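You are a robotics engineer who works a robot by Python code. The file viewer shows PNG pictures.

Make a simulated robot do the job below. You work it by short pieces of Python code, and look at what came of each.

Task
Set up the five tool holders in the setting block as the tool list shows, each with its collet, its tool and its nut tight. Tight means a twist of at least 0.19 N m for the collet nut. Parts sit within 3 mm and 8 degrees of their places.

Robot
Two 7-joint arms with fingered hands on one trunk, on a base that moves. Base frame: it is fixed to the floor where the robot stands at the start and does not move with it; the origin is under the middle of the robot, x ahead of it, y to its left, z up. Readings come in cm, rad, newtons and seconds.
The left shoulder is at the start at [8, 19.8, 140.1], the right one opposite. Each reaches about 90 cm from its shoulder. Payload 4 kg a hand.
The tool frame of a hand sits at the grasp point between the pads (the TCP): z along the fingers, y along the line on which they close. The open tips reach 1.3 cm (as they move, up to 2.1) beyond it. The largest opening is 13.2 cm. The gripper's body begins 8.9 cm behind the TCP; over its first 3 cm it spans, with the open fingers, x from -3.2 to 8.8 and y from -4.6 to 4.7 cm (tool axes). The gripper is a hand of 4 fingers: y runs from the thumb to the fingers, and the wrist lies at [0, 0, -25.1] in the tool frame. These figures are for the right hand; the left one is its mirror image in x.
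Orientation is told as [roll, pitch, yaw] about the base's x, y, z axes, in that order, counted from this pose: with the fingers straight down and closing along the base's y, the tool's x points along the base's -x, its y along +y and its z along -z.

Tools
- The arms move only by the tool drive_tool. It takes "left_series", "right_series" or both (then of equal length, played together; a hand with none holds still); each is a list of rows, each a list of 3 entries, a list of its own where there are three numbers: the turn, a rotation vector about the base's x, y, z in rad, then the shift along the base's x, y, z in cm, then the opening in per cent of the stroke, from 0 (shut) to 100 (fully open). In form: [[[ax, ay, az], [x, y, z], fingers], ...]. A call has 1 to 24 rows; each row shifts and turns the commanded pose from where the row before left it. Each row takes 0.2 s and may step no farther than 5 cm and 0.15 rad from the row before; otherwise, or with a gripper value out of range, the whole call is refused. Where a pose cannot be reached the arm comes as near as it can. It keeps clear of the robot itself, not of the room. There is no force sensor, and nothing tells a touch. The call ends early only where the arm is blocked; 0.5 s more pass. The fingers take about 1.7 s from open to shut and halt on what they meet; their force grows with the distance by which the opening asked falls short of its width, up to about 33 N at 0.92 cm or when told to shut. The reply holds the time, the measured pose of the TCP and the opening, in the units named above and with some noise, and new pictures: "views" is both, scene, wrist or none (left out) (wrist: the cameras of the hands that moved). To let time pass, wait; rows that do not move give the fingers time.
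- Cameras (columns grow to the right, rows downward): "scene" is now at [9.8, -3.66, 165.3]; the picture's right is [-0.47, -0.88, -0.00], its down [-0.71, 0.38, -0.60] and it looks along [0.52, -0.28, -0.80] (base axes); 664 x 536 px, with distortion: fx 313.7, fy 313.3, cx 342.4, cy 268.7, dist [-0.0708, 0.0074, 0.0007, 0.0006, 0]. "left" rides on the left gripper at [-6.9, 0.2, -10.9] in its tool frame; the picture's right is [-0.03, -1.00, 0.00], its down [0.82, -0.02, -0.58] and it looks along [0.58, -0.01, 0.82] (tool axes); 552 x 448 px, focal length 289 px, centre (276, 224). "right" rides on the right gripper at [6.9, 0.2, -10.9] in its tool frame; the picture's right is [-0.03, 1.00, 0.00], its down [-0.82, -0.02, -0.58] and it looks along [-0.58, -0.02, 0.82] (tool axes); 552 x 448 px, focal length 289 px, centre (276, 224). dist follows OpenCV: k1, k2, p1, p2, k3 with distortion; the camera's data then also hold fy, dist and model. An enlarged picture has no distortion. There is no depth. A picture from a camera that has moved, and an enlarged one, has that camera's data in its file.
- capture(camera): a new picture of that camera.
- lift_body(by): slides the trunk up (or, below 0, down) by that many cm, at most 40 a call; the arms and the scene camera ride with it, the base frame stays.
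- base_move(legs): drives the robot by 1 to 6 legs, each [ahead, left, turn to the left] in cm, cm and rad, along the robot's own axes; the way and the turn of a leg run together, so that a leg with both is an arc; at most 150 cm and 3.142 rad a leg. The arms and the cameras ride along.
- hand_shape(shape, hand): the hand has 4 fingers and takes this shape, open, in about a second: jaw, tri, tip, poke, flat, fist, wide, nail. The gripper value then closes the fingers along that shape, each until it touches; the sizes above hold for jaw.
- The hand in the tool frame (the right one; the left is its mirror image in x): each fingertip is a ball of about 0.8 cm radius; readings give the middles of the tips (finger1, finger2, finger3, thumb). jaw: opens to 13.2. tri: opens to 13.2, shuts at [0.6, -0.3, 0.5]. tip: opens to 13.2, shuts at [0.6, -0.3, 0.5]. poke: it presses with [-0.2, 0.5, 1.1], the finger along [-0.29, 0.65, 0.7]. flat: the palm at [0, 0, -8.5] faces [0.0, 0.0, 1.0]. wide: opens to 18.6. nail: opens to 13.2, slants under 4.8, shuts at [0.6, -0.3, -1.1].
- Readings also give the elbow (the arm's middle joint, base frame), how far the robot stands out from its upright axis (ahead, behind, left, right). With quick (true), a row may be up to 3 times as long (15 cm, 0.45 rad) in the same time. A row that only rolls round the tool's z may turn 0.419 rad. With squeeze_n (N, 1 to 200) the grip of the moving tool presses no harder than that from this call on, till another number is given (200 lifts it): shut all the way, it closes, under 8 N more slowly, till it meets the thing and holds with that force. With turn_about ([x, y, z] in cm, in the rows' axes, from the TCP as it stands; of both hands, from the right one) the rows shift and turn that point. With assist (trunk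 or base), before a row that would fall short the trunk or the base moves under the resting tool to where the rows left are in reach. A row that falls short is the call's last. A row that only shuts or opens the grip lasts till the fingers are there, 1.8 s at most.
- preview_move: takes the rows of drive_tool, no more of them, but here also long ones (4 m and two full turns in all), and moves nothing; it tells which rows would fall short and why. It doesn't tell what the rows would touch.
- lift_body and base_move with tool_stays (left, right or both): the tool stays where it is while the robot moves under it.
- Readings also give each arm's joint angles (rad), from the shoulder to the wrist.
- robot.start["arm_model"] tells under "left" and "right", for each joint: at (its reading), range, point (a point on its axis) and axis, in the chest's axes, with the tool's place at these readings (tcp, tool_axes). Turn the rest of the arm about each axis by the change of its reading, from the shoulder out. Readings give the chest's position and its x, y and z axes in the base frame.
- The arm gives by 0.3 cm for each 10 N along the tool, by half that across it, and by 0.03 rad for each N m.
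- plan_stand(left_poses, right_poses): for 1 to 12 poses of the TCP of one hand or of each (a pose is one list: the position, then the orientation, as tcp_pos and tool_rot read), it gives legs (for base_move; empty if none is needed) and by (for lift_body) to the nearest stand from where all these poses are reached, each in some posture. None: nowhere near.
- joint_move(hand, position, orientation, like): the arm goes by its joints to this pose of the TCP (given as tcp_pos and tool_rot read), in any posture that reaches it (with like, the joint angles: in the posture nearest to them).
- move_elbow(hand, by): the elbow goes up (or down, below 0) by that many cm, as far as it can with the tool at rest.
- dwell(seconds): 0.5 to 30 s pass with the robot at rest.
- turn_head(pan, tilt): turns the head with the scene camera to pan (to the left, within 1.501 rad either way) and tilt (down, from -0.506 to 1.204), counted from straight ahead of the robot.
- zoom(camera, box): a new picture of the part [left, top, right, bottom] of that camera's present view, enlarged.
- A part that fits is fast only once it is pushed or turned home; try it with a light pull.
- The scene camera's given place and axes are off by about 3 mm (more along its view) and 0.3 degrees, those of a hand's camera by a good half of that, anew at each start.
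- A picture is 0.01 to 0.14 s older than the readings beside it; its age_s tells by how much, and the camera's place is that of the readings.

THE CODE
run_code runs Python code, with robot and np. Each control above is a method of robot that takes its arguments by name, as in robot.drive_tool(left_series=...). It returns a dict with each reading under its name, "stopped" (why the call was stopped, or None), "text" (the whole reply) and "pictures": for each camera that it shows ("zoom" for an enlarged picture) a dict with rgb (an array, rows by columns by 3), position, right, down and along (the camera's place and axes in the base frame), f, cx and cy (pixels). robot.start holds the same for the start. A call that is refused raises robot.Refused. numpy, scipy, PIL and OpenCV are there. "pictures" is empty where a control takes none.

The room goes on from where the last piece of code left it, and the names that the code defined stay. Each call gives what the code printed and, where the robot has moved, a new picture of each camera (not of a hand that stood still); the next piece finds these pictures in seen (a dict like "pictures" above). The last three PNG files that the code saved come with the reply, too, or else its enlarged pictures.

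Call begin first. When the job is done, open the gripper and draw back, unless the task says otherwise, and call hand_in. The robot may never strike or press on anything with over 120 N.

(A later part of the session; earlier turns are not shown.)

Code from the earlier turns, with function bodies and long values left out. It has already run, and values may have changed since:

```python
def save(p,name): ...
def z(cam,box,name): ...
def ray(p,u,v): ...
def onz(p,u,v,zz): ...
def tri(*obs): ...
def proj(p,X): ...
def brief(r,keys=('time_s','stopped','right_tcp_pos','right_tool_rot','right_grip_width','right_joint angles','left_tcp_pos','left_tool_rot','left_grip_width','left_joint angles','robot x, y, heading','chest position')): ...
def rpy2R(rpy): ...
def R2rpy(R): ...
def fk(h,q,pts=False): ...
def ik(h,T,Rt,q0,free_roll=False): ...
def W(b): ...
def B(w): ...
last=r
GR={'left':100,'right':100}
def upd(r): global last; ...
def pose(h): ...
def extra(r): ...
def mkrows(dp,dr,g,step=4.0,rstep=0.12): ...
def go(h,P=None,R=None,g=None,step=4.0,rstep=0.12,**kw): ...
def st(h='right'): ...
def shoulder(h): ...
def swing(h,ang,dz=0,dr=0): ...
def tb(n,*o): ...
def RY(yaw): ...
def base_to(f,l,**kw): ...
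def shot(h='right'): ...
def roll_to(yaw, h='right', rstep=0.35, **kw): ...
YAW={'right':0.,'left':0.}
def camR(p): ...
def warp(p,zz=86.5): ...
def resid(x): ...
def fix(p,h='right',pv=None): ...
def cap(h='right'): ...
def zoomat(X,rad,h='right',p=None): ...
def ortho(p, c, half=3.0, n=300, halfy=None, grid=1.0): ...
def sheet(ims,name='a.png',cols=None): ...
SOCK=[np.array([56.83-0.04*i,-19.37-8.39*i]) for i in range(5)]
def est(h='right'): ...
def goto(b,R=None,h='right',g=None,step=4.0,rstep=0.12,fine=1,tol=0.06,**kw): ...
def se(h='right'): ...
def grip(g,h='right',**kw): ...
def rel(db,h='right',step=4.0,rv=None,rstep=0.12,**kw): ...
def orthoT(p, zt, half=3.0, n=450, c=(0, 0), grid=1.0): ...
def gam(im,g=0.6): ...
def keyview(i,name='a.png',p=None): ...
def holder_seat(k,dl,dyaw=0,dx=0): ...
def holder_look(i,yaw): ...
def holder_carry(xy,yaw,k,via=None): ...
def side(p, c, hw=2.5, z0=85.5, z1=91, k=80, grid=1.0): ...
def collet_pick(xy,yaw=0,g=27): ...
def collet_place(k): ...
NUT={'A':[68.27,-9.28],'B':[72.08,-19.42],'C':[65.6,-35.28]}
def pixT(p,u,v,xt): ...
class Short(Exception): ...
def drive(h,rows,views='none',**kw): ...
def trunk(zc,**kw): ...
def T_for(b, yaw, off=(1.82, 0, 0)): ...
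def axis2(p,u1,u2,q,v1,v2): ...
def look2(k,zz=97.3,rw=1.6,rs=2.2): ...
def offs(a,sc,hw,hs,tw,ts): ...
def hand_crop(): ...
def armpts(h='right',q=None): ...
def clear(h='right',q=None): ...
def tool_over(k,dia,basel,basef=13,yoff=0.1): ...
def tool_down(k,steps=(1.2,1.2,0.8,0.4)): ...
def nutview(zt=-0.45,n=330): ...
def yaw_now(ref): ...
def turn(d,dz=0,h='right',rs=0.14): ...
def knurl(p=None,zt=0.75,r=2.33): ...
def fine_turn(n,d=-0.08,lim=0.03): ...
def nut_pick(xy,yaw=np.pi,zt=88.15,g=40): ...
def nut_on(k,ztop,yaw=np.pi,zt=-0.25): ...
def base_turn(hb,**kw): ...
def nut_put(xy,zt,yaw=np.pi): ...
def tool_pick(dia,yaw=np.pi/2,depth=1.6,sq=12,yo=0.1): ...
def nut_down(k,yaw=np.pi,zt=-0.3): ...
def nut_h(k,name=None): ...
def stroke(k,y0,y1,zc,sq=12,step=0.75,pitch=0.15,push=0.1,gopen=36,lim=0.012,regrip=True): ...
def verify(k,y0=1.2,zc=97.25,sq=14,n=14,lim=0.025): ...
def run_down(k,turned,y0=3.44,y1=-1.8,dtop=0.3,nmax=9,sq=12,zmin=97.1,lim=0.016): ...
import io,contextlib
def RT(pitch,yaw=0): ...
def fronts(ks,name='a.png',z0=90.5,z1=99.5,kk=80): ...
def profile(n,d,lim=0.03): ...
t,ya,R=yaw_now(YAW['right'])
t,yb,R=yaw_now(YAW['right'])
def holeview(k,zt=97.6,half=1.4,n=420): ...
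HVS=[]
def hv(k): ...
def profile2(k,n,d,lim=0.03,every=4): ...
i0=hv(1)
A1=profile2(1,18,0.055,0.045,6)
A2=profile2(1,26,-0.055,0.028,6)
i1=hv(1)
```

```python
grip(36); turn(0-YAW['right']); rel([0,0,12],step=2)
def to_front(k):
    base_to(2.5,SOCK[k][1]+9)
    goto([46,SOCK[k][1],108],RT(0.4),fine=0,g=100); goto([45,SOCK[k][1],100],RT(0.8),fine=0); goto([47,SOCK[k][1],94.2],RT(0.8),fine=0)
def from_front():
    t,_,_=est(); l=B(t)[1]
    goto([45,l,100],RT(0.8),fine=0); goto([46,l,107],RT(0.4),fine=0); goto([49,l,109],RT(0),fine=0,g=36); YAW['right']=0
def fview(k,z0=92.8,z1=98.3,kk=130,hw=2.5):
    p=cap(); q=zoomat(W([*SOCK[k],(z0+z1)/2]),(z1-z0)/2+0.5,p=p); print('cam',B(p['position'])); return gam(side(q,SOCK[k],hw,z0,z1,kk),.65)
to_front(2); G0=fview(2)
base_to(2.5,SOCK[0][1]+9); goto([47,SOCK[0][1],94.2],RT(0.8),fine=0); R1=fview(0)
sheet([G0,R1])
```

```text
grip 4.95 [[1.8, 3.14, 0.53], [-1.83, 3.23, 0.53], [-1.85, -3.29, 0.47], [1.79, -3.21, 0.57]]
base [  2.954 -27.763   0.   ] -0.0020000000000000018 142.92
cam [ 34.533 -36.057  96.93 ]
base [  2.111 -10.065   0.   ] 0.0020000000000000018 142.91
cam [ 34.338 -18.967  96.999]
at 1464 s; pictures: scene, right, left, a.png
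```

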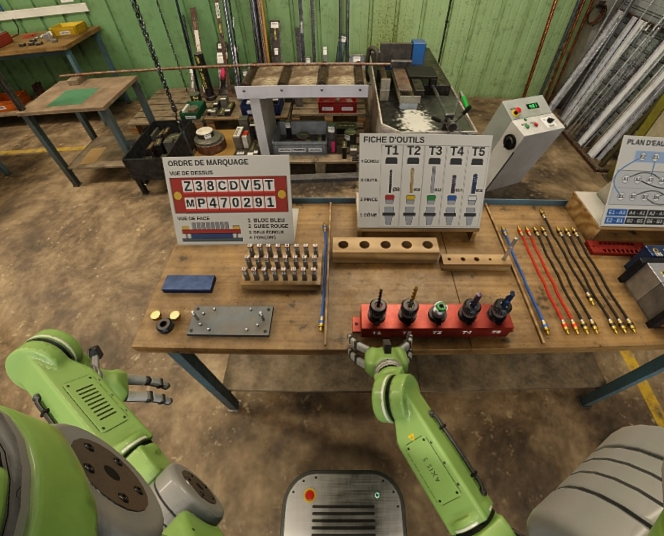

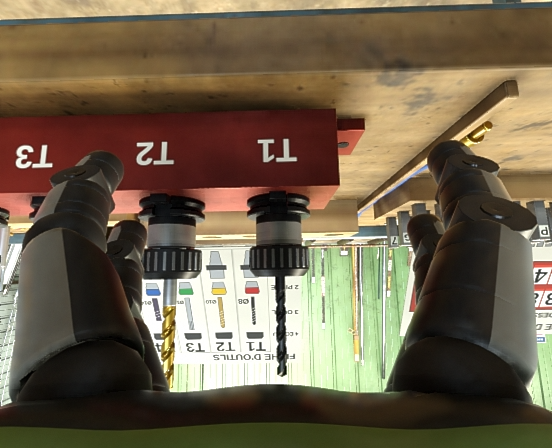

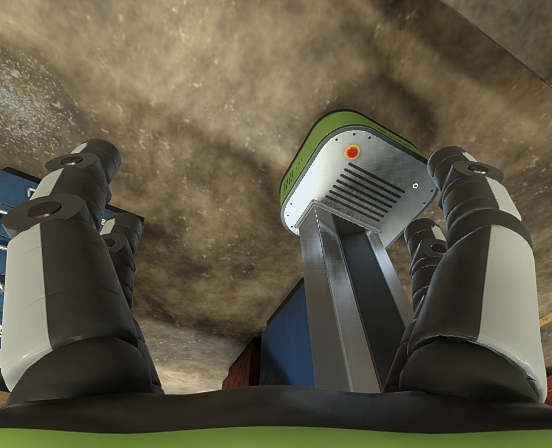

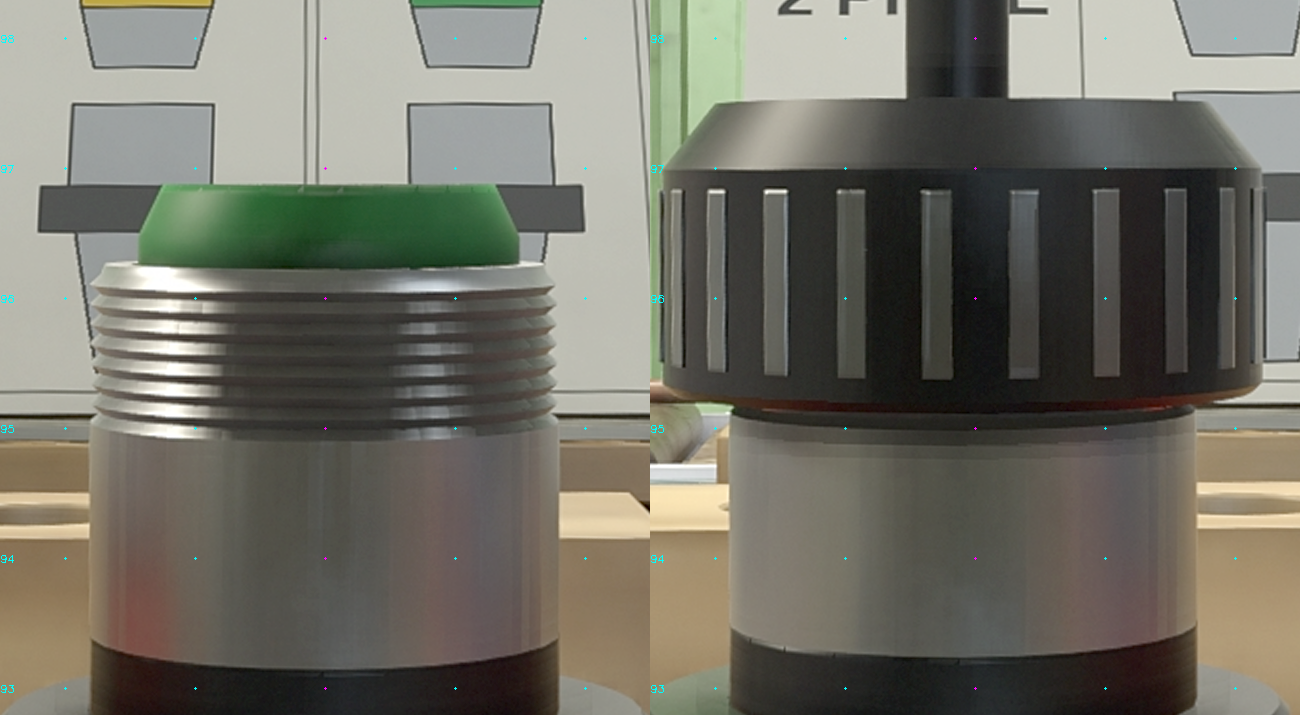

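```python
from_front(); base_to(12.5,-49)
def unscrew(k,y0=-1.8,y1=3.44,total=25.5,ztop=97.65):
    goto([*SOCK[k],109],RY(0),fine=0); goto([*SOCK[k],99],RY(0),fine=0,step=2); YAW['right']=0
    done=0
    while done<total:
        grip(36); turn(y0-YAW['right']); goto([*SOCK[k],min(ztop+done/2/np.pi*0.15,98.25)-0.4],RY(y0)); YAW['right']=y0
        drive('right',[[[0,0,0],[0,0,0],0]],squeeze_n=16 if done==0 else 12)
        turn(y1-y0,(y1-y0)/2/np.pi*0.15); done+=y1-y0; t,y,R=yaw_now(YAW['right']); print(round(done,1),B(t),round(y-YAW['right'],3))
with contextlib.redirect_stdout(io.StringIO()) as o: unscrew(4,total=30)
print('\n'.join(l for l in o.getvalue().split('\n') if not l.startswith('grip')))
i0=nutview(-0.4); k0=keyview(4)
t0,_,_=est(); rel([0,0,0.5],step=0.15); t,_,_=est(); print(t-t0); sheet([i0,nutview(-0.4)]); save(zoomat(W([*SOCK[4],95]),4.5,'scene'),'b.png')
```

```text
base [ 12.672 -48.57    0.   ] 0.0040000000000000036 142.72
5.2 [ 56.744 -52.897  97.145] 0.003
10.5 [ 56.723 -52.877  97.376] 0.004
15.7 [ 56.611 -53.073  97.63 ] 0.007
21.0 [ 56.51  -52.957  97.627] -0.001
26.2 [ 56.613 -52.984  97.807] -0.002
31.4 [ 56.642 -52.954  97.868] 0.007

[ 0.145 -0.044  0.437]
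at 1593 s; pictures: scene, right, left, a.png, b.png
```

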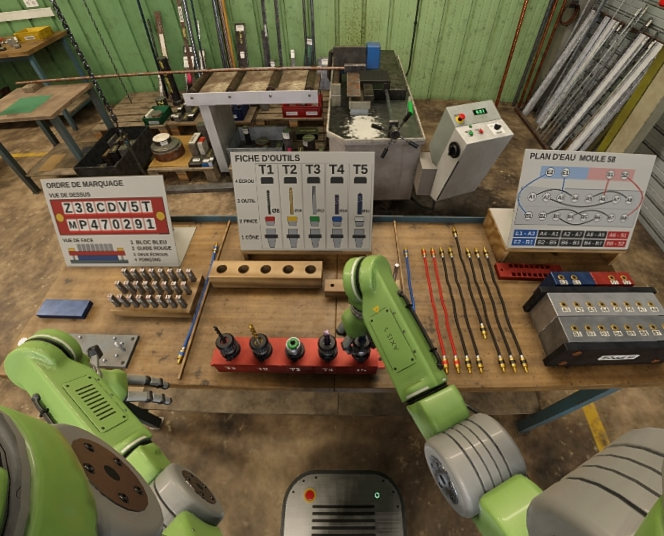

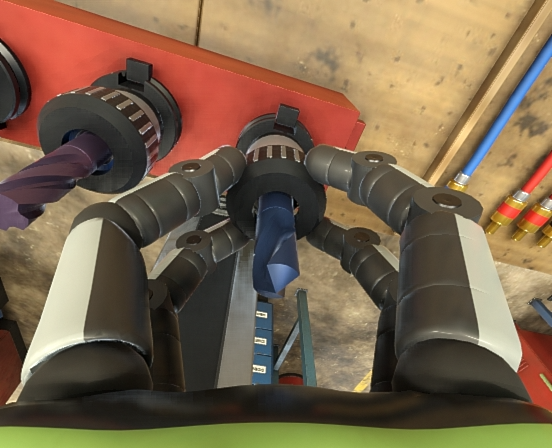

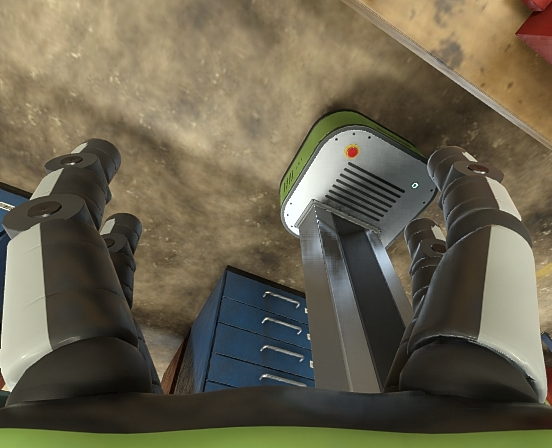

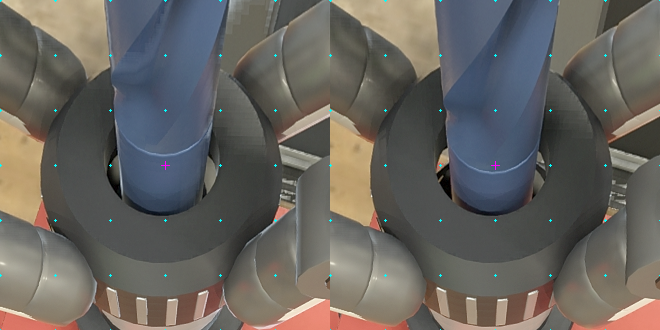

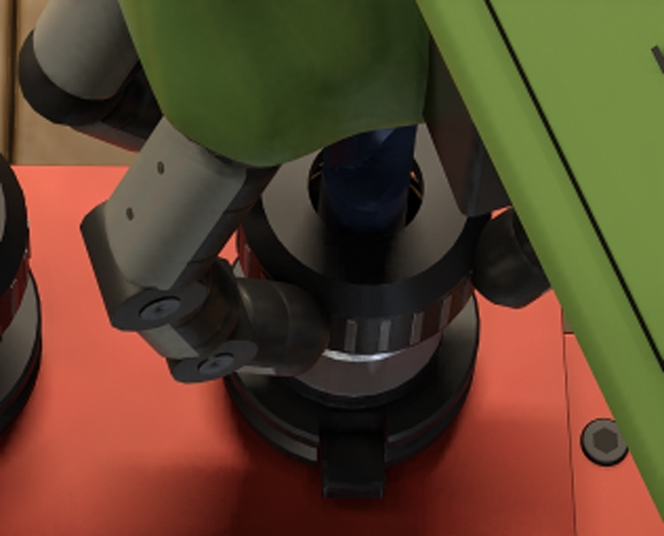

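```python
turn(np.pi-YAW['right']); goto([*SOCK[4],101],RY(np.pi),step=0.7); goto([*SOCK[4],107],RY(np.pi),step=1,fine=0); i0=nutview(-0.4)
goto([68,-48,107],RY(np.pi),fine=0,step=3)
NUT['F']=[68,-48]; a=nut_put(NUT['F'],87.95)
rel([0,0,17],step=3); goto([68,-50,109],RY(1.5),fine=0); goto([66,-52.9,109],RY(0),fine=0)
to_front(4); W0=fview(4)
sheet([G0,W0]); sheet([i0,a],'b.png')
```

```text
({2: 28.1, 4: 21.2, 5: 18.8, 1: 35.3}, array([ 39.4, -60.2, 122. ]))
({2: 24.4, 4: 15.0, 5: 12.6, 1: 32.0}, array([ 40. , -59.9, 119.6]))
right t 1606.1 B [ 68.152 -48.07   87.963] rpyB [-0.001  0.006 -3.141] w 2.73 q [-0.403, 0.335, 0.595, 0.552, 2.588, 1.777, -1.716]
grip 5.3 [[1.81, 3.39, 0.5], [-1.79, 3.33, 0.45], [-1.84, -3.52, 0.4], [1.78, -3.36, 0.46]]
right t 1608.6 B [ 68.104 -47.993  91.895] rpyB [ 0.     0.006 -3.14 ] w 5.3 q [-0.405, 0.271, 0.728, 0.588, 2.517, 1.923, -1.784]
base [  3.108 -44.236   0.   ] 0.0010000000000000009 143.26
cam [ 34.111 -52.653  96.919]
at 1623 s; pictures: scene, right, left, a.png, b.png
```

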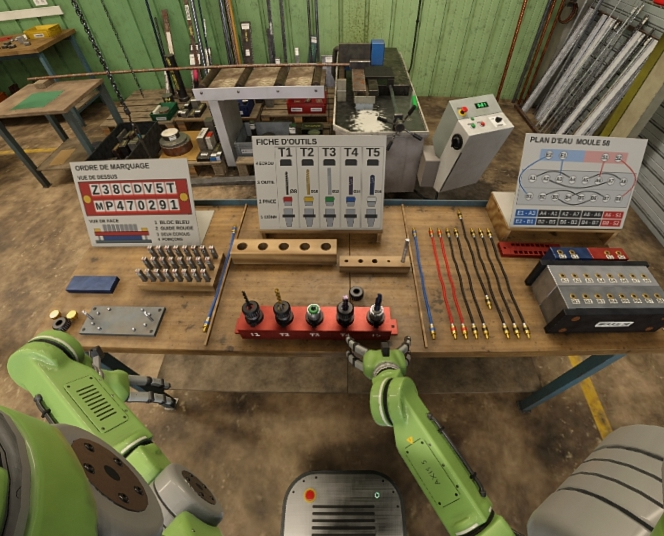

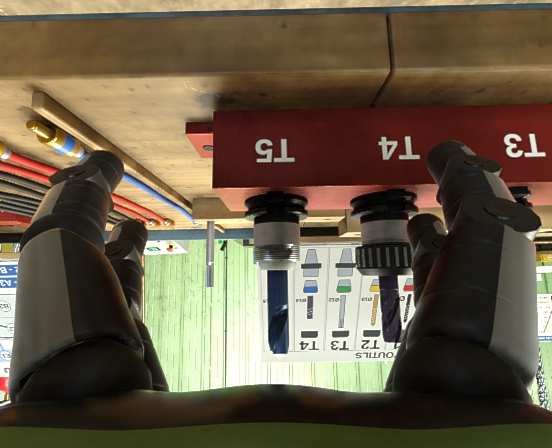

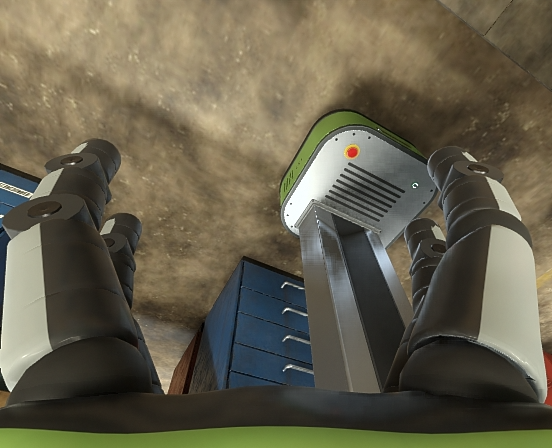

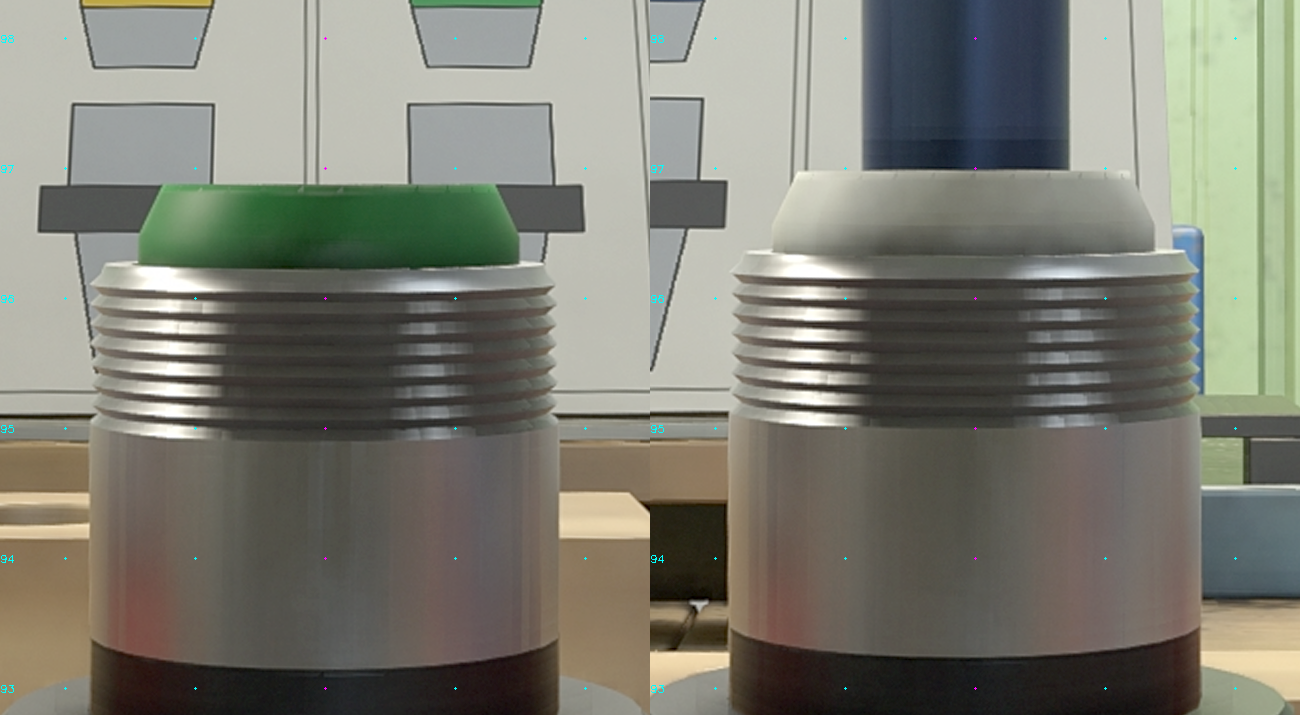

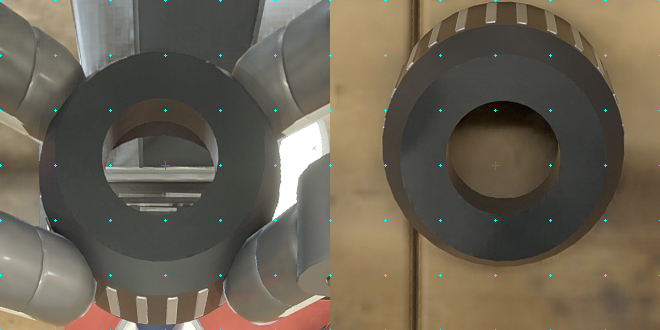

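```python
NUT['F']=[68.0,-48.12]
from_front()
goto([46,-52.9,109],RY(0),fine=0)
base_to(5,52)
goto([54.3,42.2,102],RY(1.6),fine=0,g=45); goto([54.3,42.2,94],RY(np.pi+0.11),fine=0); p=se()
q=zoomat(W([57.5,43,87.5]),6,p=p); sheet([ortho(q,[56.15,42.18,88.4],6,480)])
```

```text
base [ 4.474 50.251  0.   ] -0.0050000000000000044 143.29
right t 1640.9 B [54.274 42.247 93.975] rpyB [ 0.007 -0.004 -3.032] w 5.87 q [-0.278, -0.25, 1.358, 0.461, 2.519, 1.913, -2.026]
at 1641 s; pictures: scene, right, left, a.png
```

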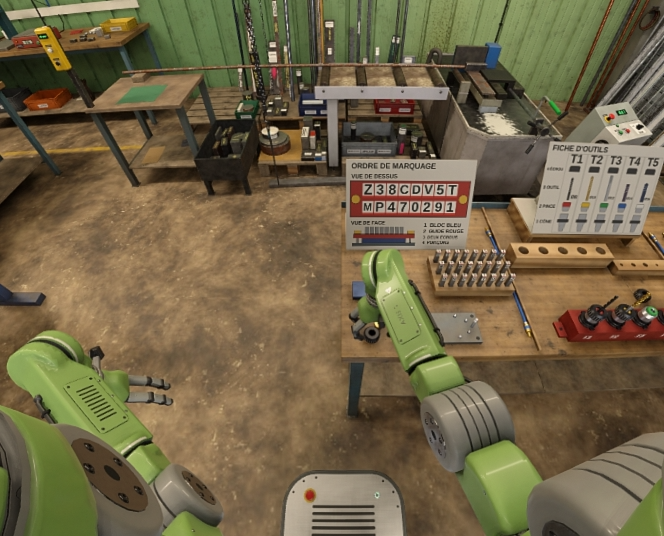

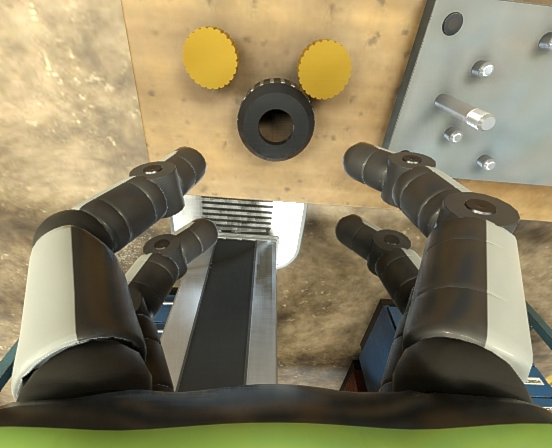

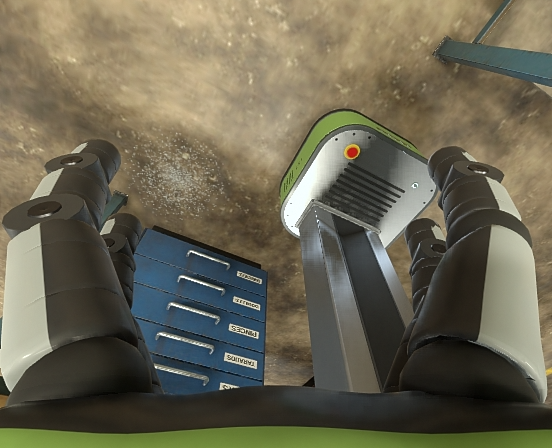

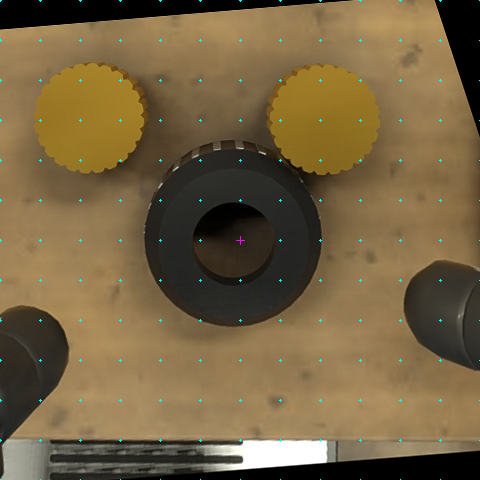

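```python
NL=[56.08,42.3]
goto(T_for([*NL,91],np.pi,(1.82,0,0)),RY(np.pi),g=43)
goto(T_for([*NL,87.85],np.pi,(1.82,0,0)),RY(np.pi),step=1); p=se(); a=gam(orthoT(p,-0.55,4,320,c=(1.8,0)),.7)
drive('right',[[[0,0,0],[0,0,0],0]],squeeze_n=12); upd(robot.dwell(seconds=1.0)); print(last['right_fingertips'])
rel([-0.2,0,1.2],step=0.4); rel([0,0,2.4],step=0.8); p=se(); b=gam(orthoT(p,-0.55,4,320,c=(1.8,0)),.7)
sheet([a,b,ortho(p,[56.15,42.18,88.4],6,320)])
```

```text
right t 1644.3 B [54.224 42.296 88.021] rpyB [ 0.001  0.001 -3.141] w 5.68 q [-0.278, -0.175, 1.176, 0.44, 2.609, 1.731, -1.829]
[[1.74, 3.19, 0.46], [-1.78, 0.72, 0.58], [-1.81, -0.71, 0.61], [1.79, -2.77, 0.57]]
right t 1648.8 B [54.178 42.187 91.608] rpyB [0.001 0.001 3.14 ] w 2.52 q [-0.278, -0.236, 1.293, 0.464, 2.559, 1.841, -1.88]
at 1649 s; pictures: scene, right, a.png
```

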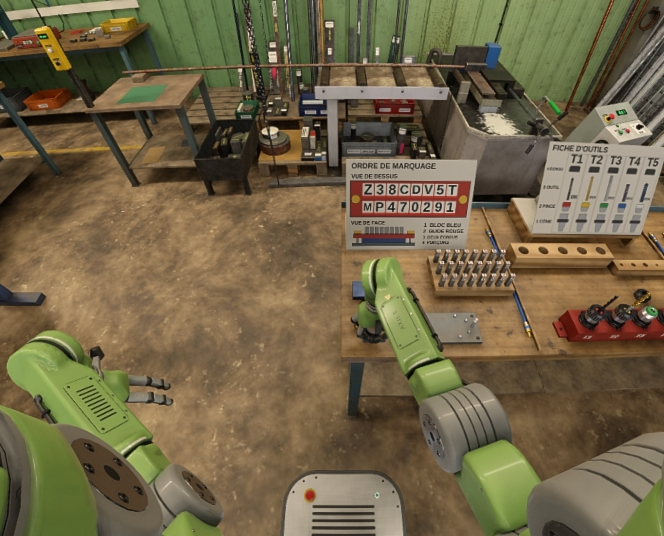

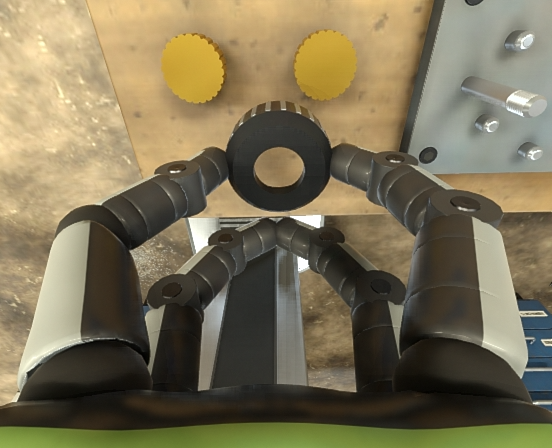

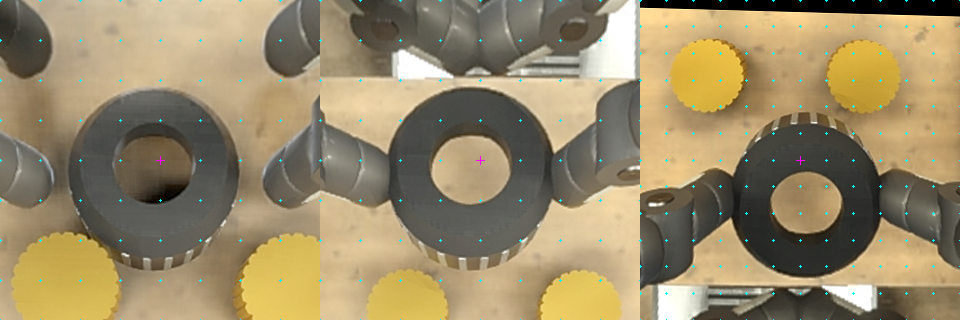

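```python
goto([54.2,42.2,104],RY(np.pi),fine=0,step=2.5); goto([60,42,104],RY(np.pi),fine=0,step=2.5)
base_to(12.5,-48); p=se()
NUT['L']=[68.5,-34]
goto([66.7,-34,104],RY(np.pi),fine=0,step=3)
goto([66.7,-34,97],RY(np.pi),fine=0,step=3); print(clear())
goto([66.7,-34,88.7],RY(np.pi),step=2); rel([0,0,-0.8],step=0.3); se()
grip(45); rel([0,0,4],step=1.5); goto([68.5,-34,92],RY(np.pi),g=40,fine=0); p=se()
q=zoomat(W([*NUT['L'],87.5]),3.5,p=p); sheet([gam(ortho(q,[*NUT['L'],88.4],3,300),.7)])
```

```text
base [ 13.879 -49.696   0.   ] 0.01200000000000001 142.37
right t 1657.6 B [ 69.332 -56.519 103.766] rpyB [ 0.002 -0.001 -3.119] w 2.52 q [-0.244, 0.051, 1.309, 0.438, 2.33, 2.255, -2.143]
({2: 19.8, 4: 21.3, 5: 22.5, 1: 24.6}, array([ 42.5, -52.8, 125.4]))
right t 1664.2 B [ 66.843 -34.131  87.97 ] rpyB [ 0.    -0.006 -3.138] w 2.52 q [-0.648, 0.801, 0.185, 0.326, 2.683, 1.567, -1.374]
grip 5.99 [[1.74, 3.92, 0.49], [-1.82, 3.68, 0.61], [-1.86, -3.7, 0.52], [1.84, -3.71, 0.56]]
right t 1667.8 B [ 68.723 -34.005  92.178] rpyB [0.001 0.003 3.138] w 5.1 q [-0.634, 0.789, 0.291, 0.328, 2.628, 1.684, -1.428]
at 1668 s; pictures: scene, right, left, a.png
```

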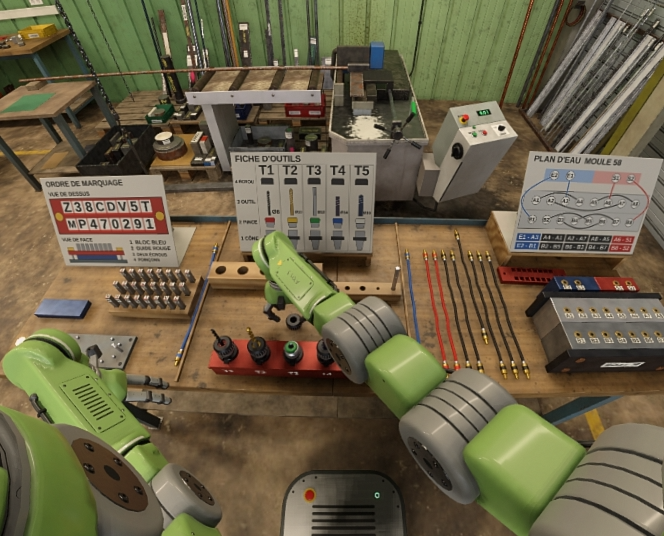

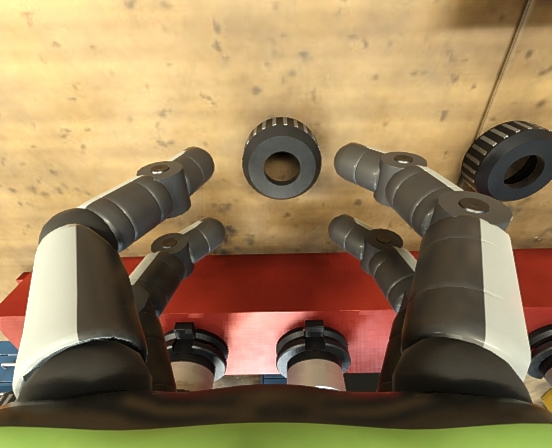

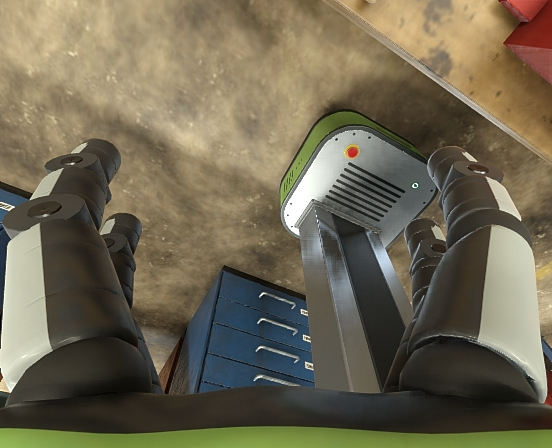

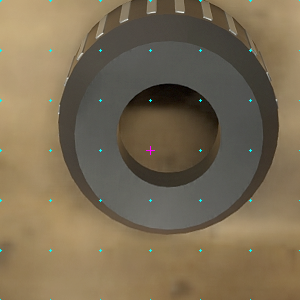

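```python
def quiet(f,*a,**k):
    o=io.StringIO()
    try:
        with contextlib.redirect_stdout(o): r=f(*a,**k)
    finally: print('\n'.join(l for l in o.getvalue().split('\n') if l and not l.startswith(('grip','right t','({'))))
    return r
NUT['L']=[68.78,-34.36]
ims=quiet(nut_pick,NUT['L'],zt=88.1)
rel([0,0,16.5],step=2.5); goto([67,SOCK[4][1],106.5],RY(np.pi),fine=0,step=3)
goto([SOCK[4][0]-.05,SOCK[4][1],106.3],RY(np.pi),step=3); goto([SOCK[4][0]-.05,SOCK[4][1],103.7],RY(np.pi),step=0.8)
sheet([ims[1],nutview(-0.3)])
```

```text
!! None ['right hand out of reach, approached as far as the arm can: row 3 (row 3: the arm is stretched; short by 0.5 cm and 0.0 rad)']
Traceback (most recent call last):
  File "code121", line 5, in quiet
    with contextlib.redirect_stdout(o): r=f(*a,**k)
                                          ~^^^^^^^^
  File "code72", line 8, in nut_pick
    goto([*xy,zt],RY(yaw),step=1.2); p=se(); print(clear())
    ~~~~^^^^^^^^^^^^^^^^^^^^^^^^^^^
  File "code17", line 13, in goto
    r=drive(h,mkrows(dp,dr,g,step,rstep),**kw)
  File "code45", line 8, in drive
    if out.get('stopped') or 'out of reach' in out['text']: st(h); raise Short(out.get('stopped') or 'reach')
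                                                                   ^^^^^^^^^^^^^^^^^^^^^^^^^^^^^^^^^^^^^^^^^^
Short: reach
at 1672 s; pictures: scene, right, 3570_zoom.png
```

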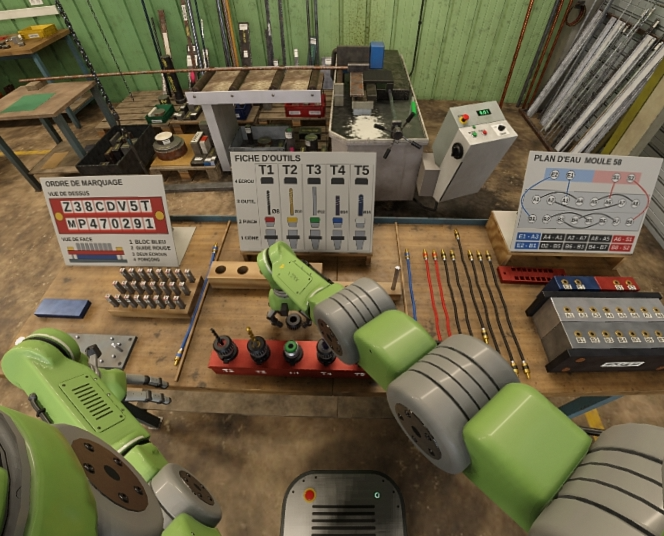

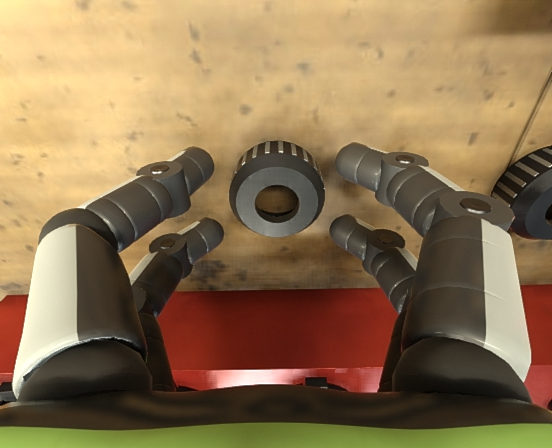

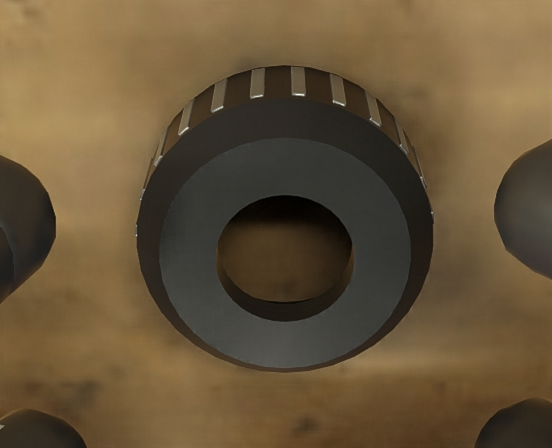

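```python
rel([0,0,9],step=2); base_to(13,-45,tool_stays='right')
ims=quiet(nut_pick,NUT['L'],zt=88.1)
rel([0,0,16.5],step=2.5); goto([67,SOCK[4][1],106.5],RY(np.pi),fine=0,step=3)
goto([SOCK[4][0]-.05,SOCK[4][1],106.3],RY(np.pi),step=3); goto([SOCK[4][0]-.05,SOCK[4][1],103.7],RY(np.pi),step=0.8); st()
sheet([ims[1],nutview(-0.3)])
```

```text
base [ 12.562 -44.891   0.   ] 0.016000000000000014 141.93
[[1.89, 2.12, 0.41], [-1.8, 2.15, 0.52], [-1.77, -2.13, 0.5], [1.9, -1.87, 0.47]]
right t 1690.7 B [ 56.545 -52.946 103.56 ] rpyB [ 0.001  0.003 -3.14 ] w 2.63 q [-0.298, -0.497, 1.375, 1.08, 2.112, 2.555, -2.288]
at 1691 s; pictures: scene, right, left, a.png
```

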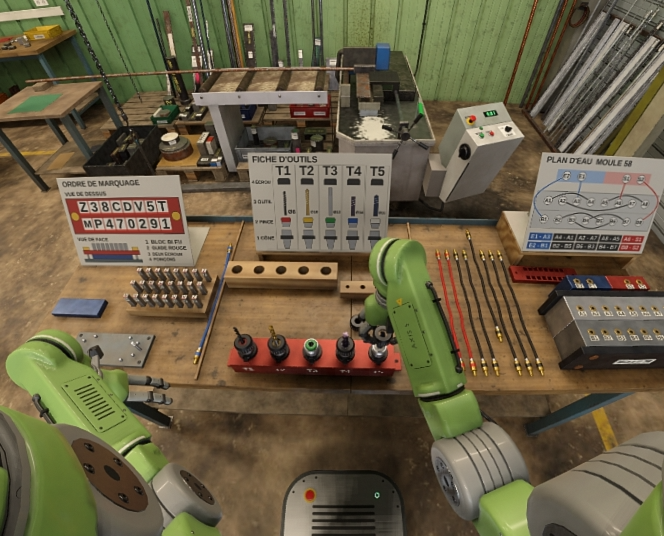

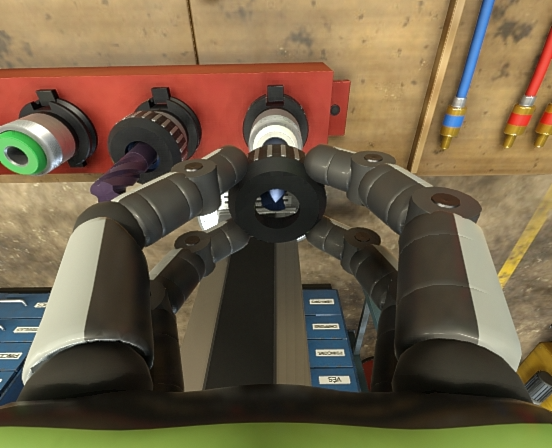

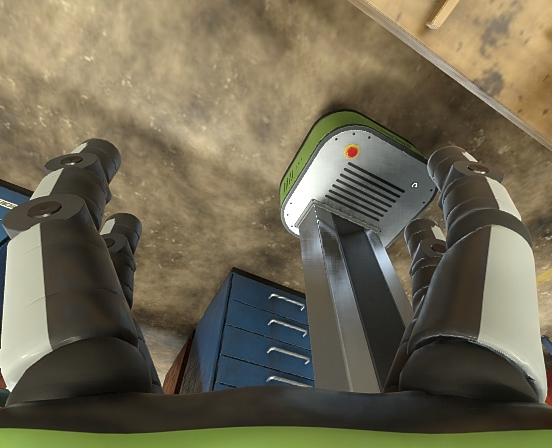

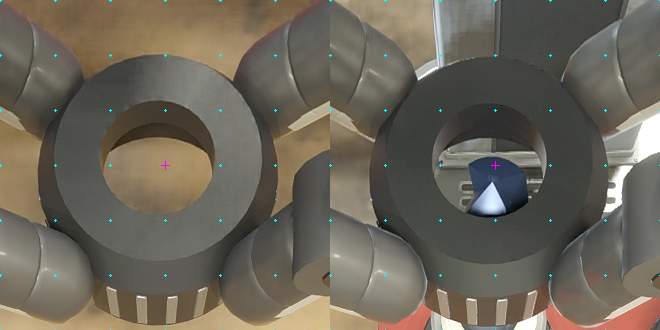

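```python
rel([0.15,0.07,0]); rel([0,0,-1.5],step=0.4); i0=nutview(-0.4,240)
keep=SOCK[4].copy(); SOCK[4]=keep+[0.0,0.08]
ims,zc=quiet(nut_down,4); SOCK[4]=keep
assert 97.6<zc<98.25
tight,zc,im=quiet(stroke,4,None,-1.9,zc,regrip=False,lim=0.016)
turned=quiet(run_down,4,5.04,3.44,-1.9,dtop=0.4,lim=0.02)
```

```text
0.25 [ 56.62  -52.94   98.514] lag 0.06
0.5 [ 56.712 -52.789  98.357] lag 0.15
0.75 [ 56.624 -52.863  98.073] lag 0.12
1.0 [ 56.617 -52.853  98.052] lag 0.35
[(2.39, -0.001, -0.002, 98.02), (1.64, -0.005, 0.001, 98.02), (0.89, -0.001, -0.002, 97.94), (0.14, 0.001, 0.011, 97.95), (-0.61, 0.0, 0.02, 97.98), (-1.36, 0.003, 0.026, 97.86), (-1.9, -0.002, 0.02, 97.84)] 2.7
[(2.69, 0.0, 0.003, 97.69), (1.94, -0.004, -0.006, 97.7), (1.19, 0.001, -0.015, 97.57), (0.44, 0.002, -0.012, 97.63), (-0.31, -0.002, -0.015, 97.64), (-1.06, 0.002, -0.023, 97.62), (-1.81, 0.005, -0.003, 97.57), (-1.9, 0.006, -0.001, 97.6)] 2.87
turned 10.4
[(2.68, 0.001, -0.003, 97.52), (1.93, 0.005, -0.01, 97.6), (1.18, 0.005, 0.002, 97.52), (0.43, 0.004, 0.018, 97.51), (-0.32, 0.002, 0.033, 97.47), (-1.07, 0.004, 0.033, 97.55), (-1.82, 0.002, 0.028, 97.48), (-1.9, 0.008, 0.024, 97.47)] 2.72
turned 15.7
[(2.69, -0.008, -0.01, 97.45), (1.94, -0.004, 0.006, 97.48), (1.19, -0.004, 0.018, 97.41), (0.44, -0.005, 0.042, 97.42), (-0.31, -0.004, 0.053, 97.35), (-1.06, -0.002, 0.048, 97.44), (-1.81, -0.007, 0.037, 97.36), (-1.9, -0.0, 0.028, 97.4)] 2.72
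turned 21.1
[(2.69, -0.003, 0.016, 97.33), (1.94, -0.007, 0.016, 97.38), (1.19, -0.008, 0.009, 97.25), (0.44, -0.007, 0.024, 97.28), (-0.1, -0.004, 0.031, 97.23)] 2.66
[(-0.25, -0.0, -0.002, 97.32), (-0.4, 0.005, 0.01, 97.24), (-0.55, -0.003, 0.007, 97.25), (-0.7, -0.004, 0.01, 97.14), (-0.85, 0.03, 0.109, 97.32)] 2.68
turned 25.4
at 1814 s; pictures: scene, right, a.png
```

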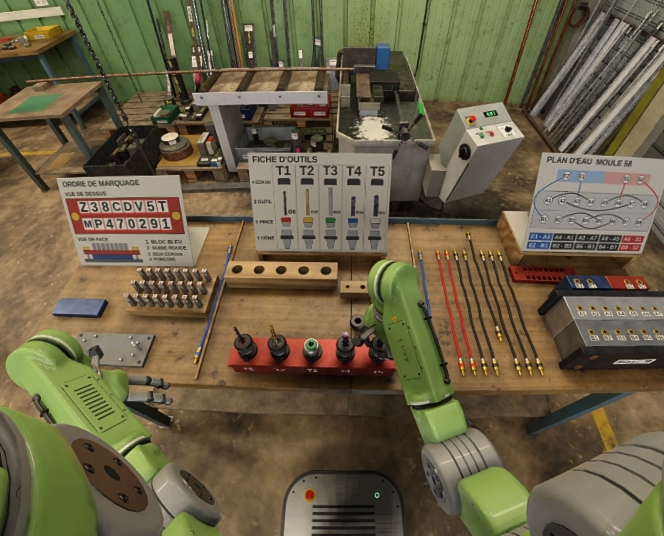

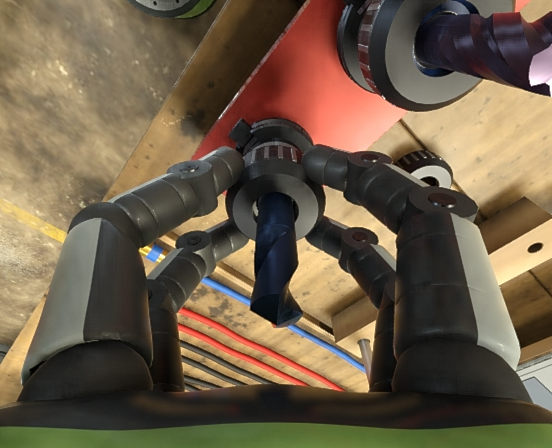

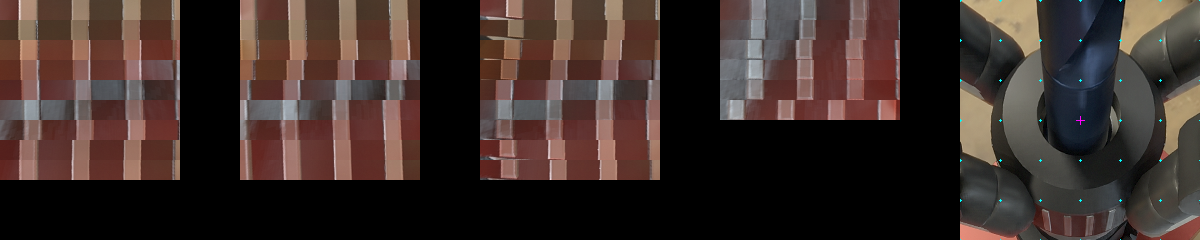

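```python
t,ya,R=yaw_now(YAW['right']); grip(36); t,yb,R=yaw_now(YAW['right']); print('spring back',round(ya-yb,3))
turn(0-YAW['right']); rel([0,0,12],step=2)
goto([60,-53,109],RY(0),fine=0); base_to(11.5,-16)
goto([*SOCK[0],109],RY(0.6),fine=0); goto([*SOCK[0],99],RY(0.6),fine=0,step=2); goto([*SOCK[0],97.0],RY(0.6),step=1); YAW['right']=0.6
drive('right',[[[0,0,0],[0,0,0],0]],squeeze_n=25); turn(-0.01); _,YAW['right'],_=yaw_now(0.6)
profile(25,-0.06,0.043); sheet([nutview(-0.5,260)])
```

```text
grip 4.78 [[1.82, 3.21, 0.49], [-1.84, 3.23, 0.59], [-1.79, -3.18, 0.53], [1.89, -3.16, 0.54]]
spring back 0.028
base [ 12.059 -15.665   0.   ] 0.015000000000000013 143.24
[(0.54, 0.012, 0.038), (0.48, 0.016, 0.064), (0.42, 0.02, 0.072), (0.36, 0.024, 0.076), (0.3, 0.016, 0.087), (0.24, 0.021, 0.087), (0.18, 0.022, 0.092), (0.12, 0.018, 0.128), (0.06, 0.023, 0.145), (-0.0, 0.026, 0.165), (-0.06, 0.025, 0.185), (-0.12, 0.026, 0.193), (-0.18, 0.032, 0.199), (-0.24, 0.026, 0.208), (-0.3, 0.031, 0.216), (-0.36, 0.03, 0.227), (-0.42, 0.037, 0.246), (-0.48, 0.037, 0.269), (-0.54, 0.036, 0.277), (-0.6, 0.041, 0.288), (-0.66, 0.042, 0.298), (-0.72, 0.024, 0.171), (-0.78, 0.019, 0.206), (-0.84, 0.025, 0.243), (-0.9, 0.032, 0.289)]
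at 1843 s; pictures: scene, right, left, a.png
```

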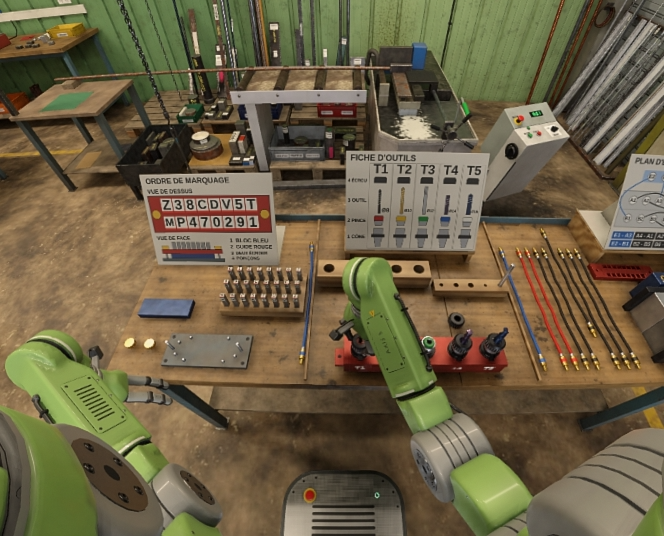

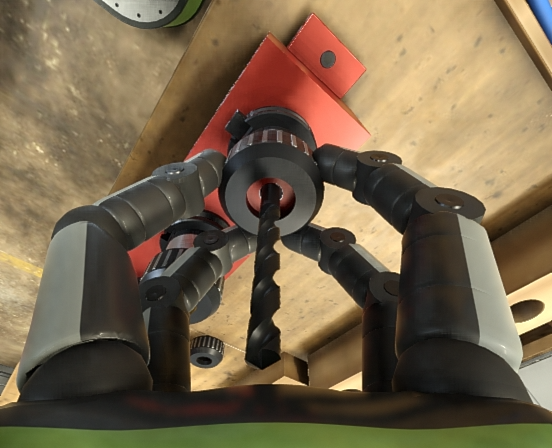

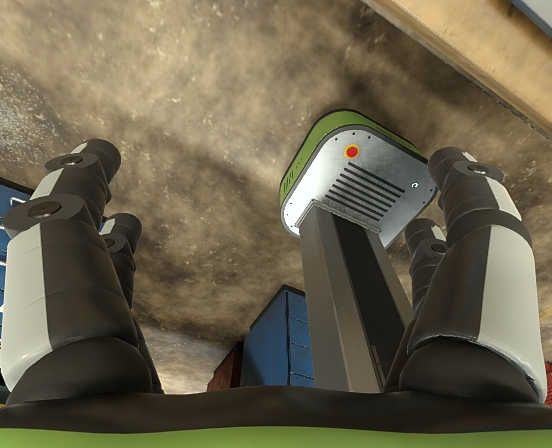

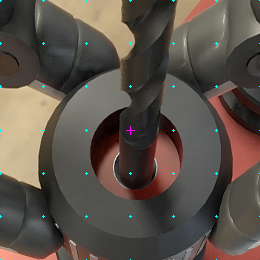

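```python
se(); print(YAW, GR)
```

```text
right t 1843.4 B [ 57.161 -19.761  96.858] rpyB [-0.003 -0.007 -0.872] w 2.95 q [-0.393, -0.192, 0.843, 1.251, 2.187, 2.445, 1.901]
{'right': np.float64(-0.9039491599106302), 'left': 0.0} {'left': 100.0, 'right': 0}
at 1843 s; pictures: none, as the robot has not moved
```

```python
grip(40); se()
goto([*SOCK[0],97.6],None,fine=0); 
turn(0-YAW['right']); se()
rel([0,0,11],step=2); se()
print(clear())
a,b=nut_h(0); sheet([a,b])
```

```text
grip 5.34 [[1.8, 3.33, 0.51], [-1.82, 3.46, 0.44], [-1.79, -3.49, 0.47], [1.82, -3.54, 0.49]]
right t 1845.6 B [ 56.654 -19.167  96.84 ] rpyB [-0.003 -0.003 -0.913] w 5.34 q [-0.4, -0.19, 0.833, 1.262, 2.194, 2.449, 1.948]
right t 1848.6 B [ 57.051 -19.293  97.7  ] rpyB [ 0.002 -0.001 -0.005] w 5.34 q [-0.389, -0.276, 1.03, 1.114, 2.251, 2.374, 1.087]
right t 1850.3 B [ 57.076 -19.36  108.796] rpyB [ 0.001 -0.002 -0.007] w 5.34 q [-0.387, -0.365, 1.504, 0.88, 1.983, 2.712, 0.82]
({2: 26.6, 4: 35.3, 5: 39.5, 1: 27.5}, array([ 29.9, -30.7, 123.8]))
at 1850 s; pictures: scene, right, a.png
```

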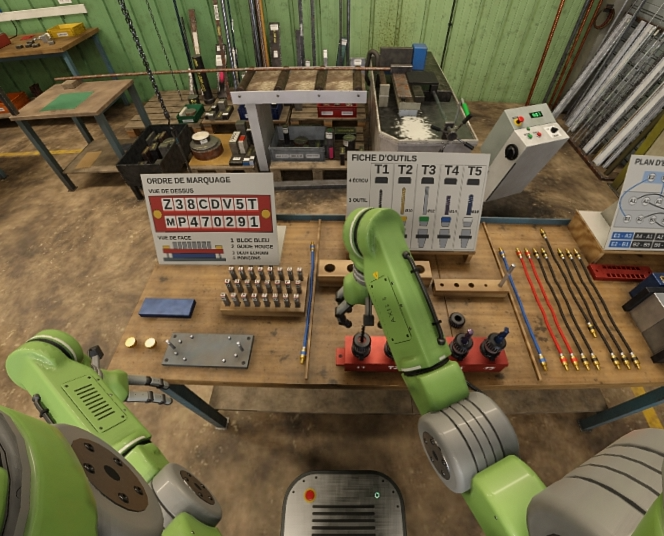

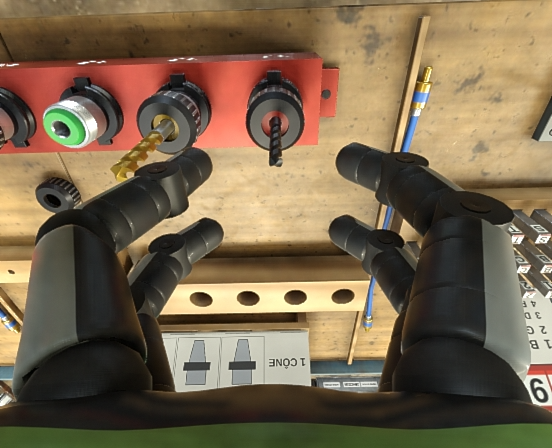

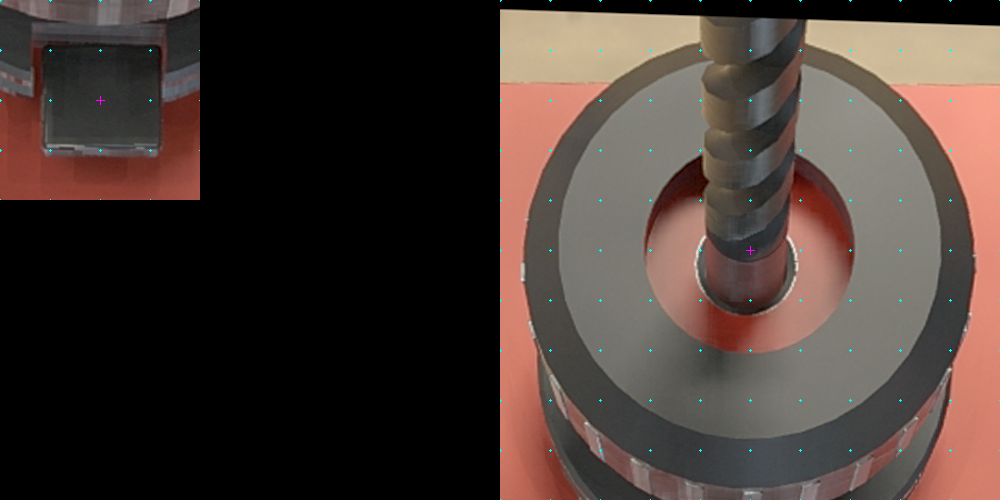

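```python
k=0
goto([*SOCK[k],99],RY(0),fine=0,step=2,g=36); YAW['right']=0
turn(-1.5-YAW['right']); goto([*SOCK[k],97.0],RY(-1.5)); YAW['right']=-1.5
a=nutview(-0.5,240)
drive('right',[[[0,0,0],[0,0,0],0]],squeeze_n=30); se()
_,YAW['right'],_=yaw_now(YAW['right'])
profile(14,0.06,lim=0.06); se()
sheet([a,nutview(-0.5,240)])
```

```text
right t 1856.7 B [ 56.863 -19.562  97.095] rpyB [ 0.005 -0.002 -1.492] w 3.16 q [-0.389, -0.197, 0.829, 1.283, 2.182, 2.461, 2.508]
[(-1.43, -0.007, -0.027), (-1.37, -0.019, -0.065), (-1.31, -0.023, -0.104), (-1.25, -0.031, -0.153), (-1.19, -0.033, -0.229), (-1.13, -0.045, -0.206), (-1.07, -0.047, -0.237), (-1.01, -0.046, -0.233), (-0.95, -0.041, -0.293), (-0.89, -0.034, -0.342), (-0.83, -0.04, -0.384), (-0.77, -0.036, -0.408), (-0.71, -0.038, -0.438), (-0.65, -0.035, -0.463)]
right t 1866.4 B [ 57.077 -19.731  97.015] rpyB [ 0.005 -0.009 -0.686] w 2.77 q [-0.387, -0.246, 0.934, 1.199, 2.232, 2.391, 1.752]
at 1866 s; pictures: scene, right, a.png
```

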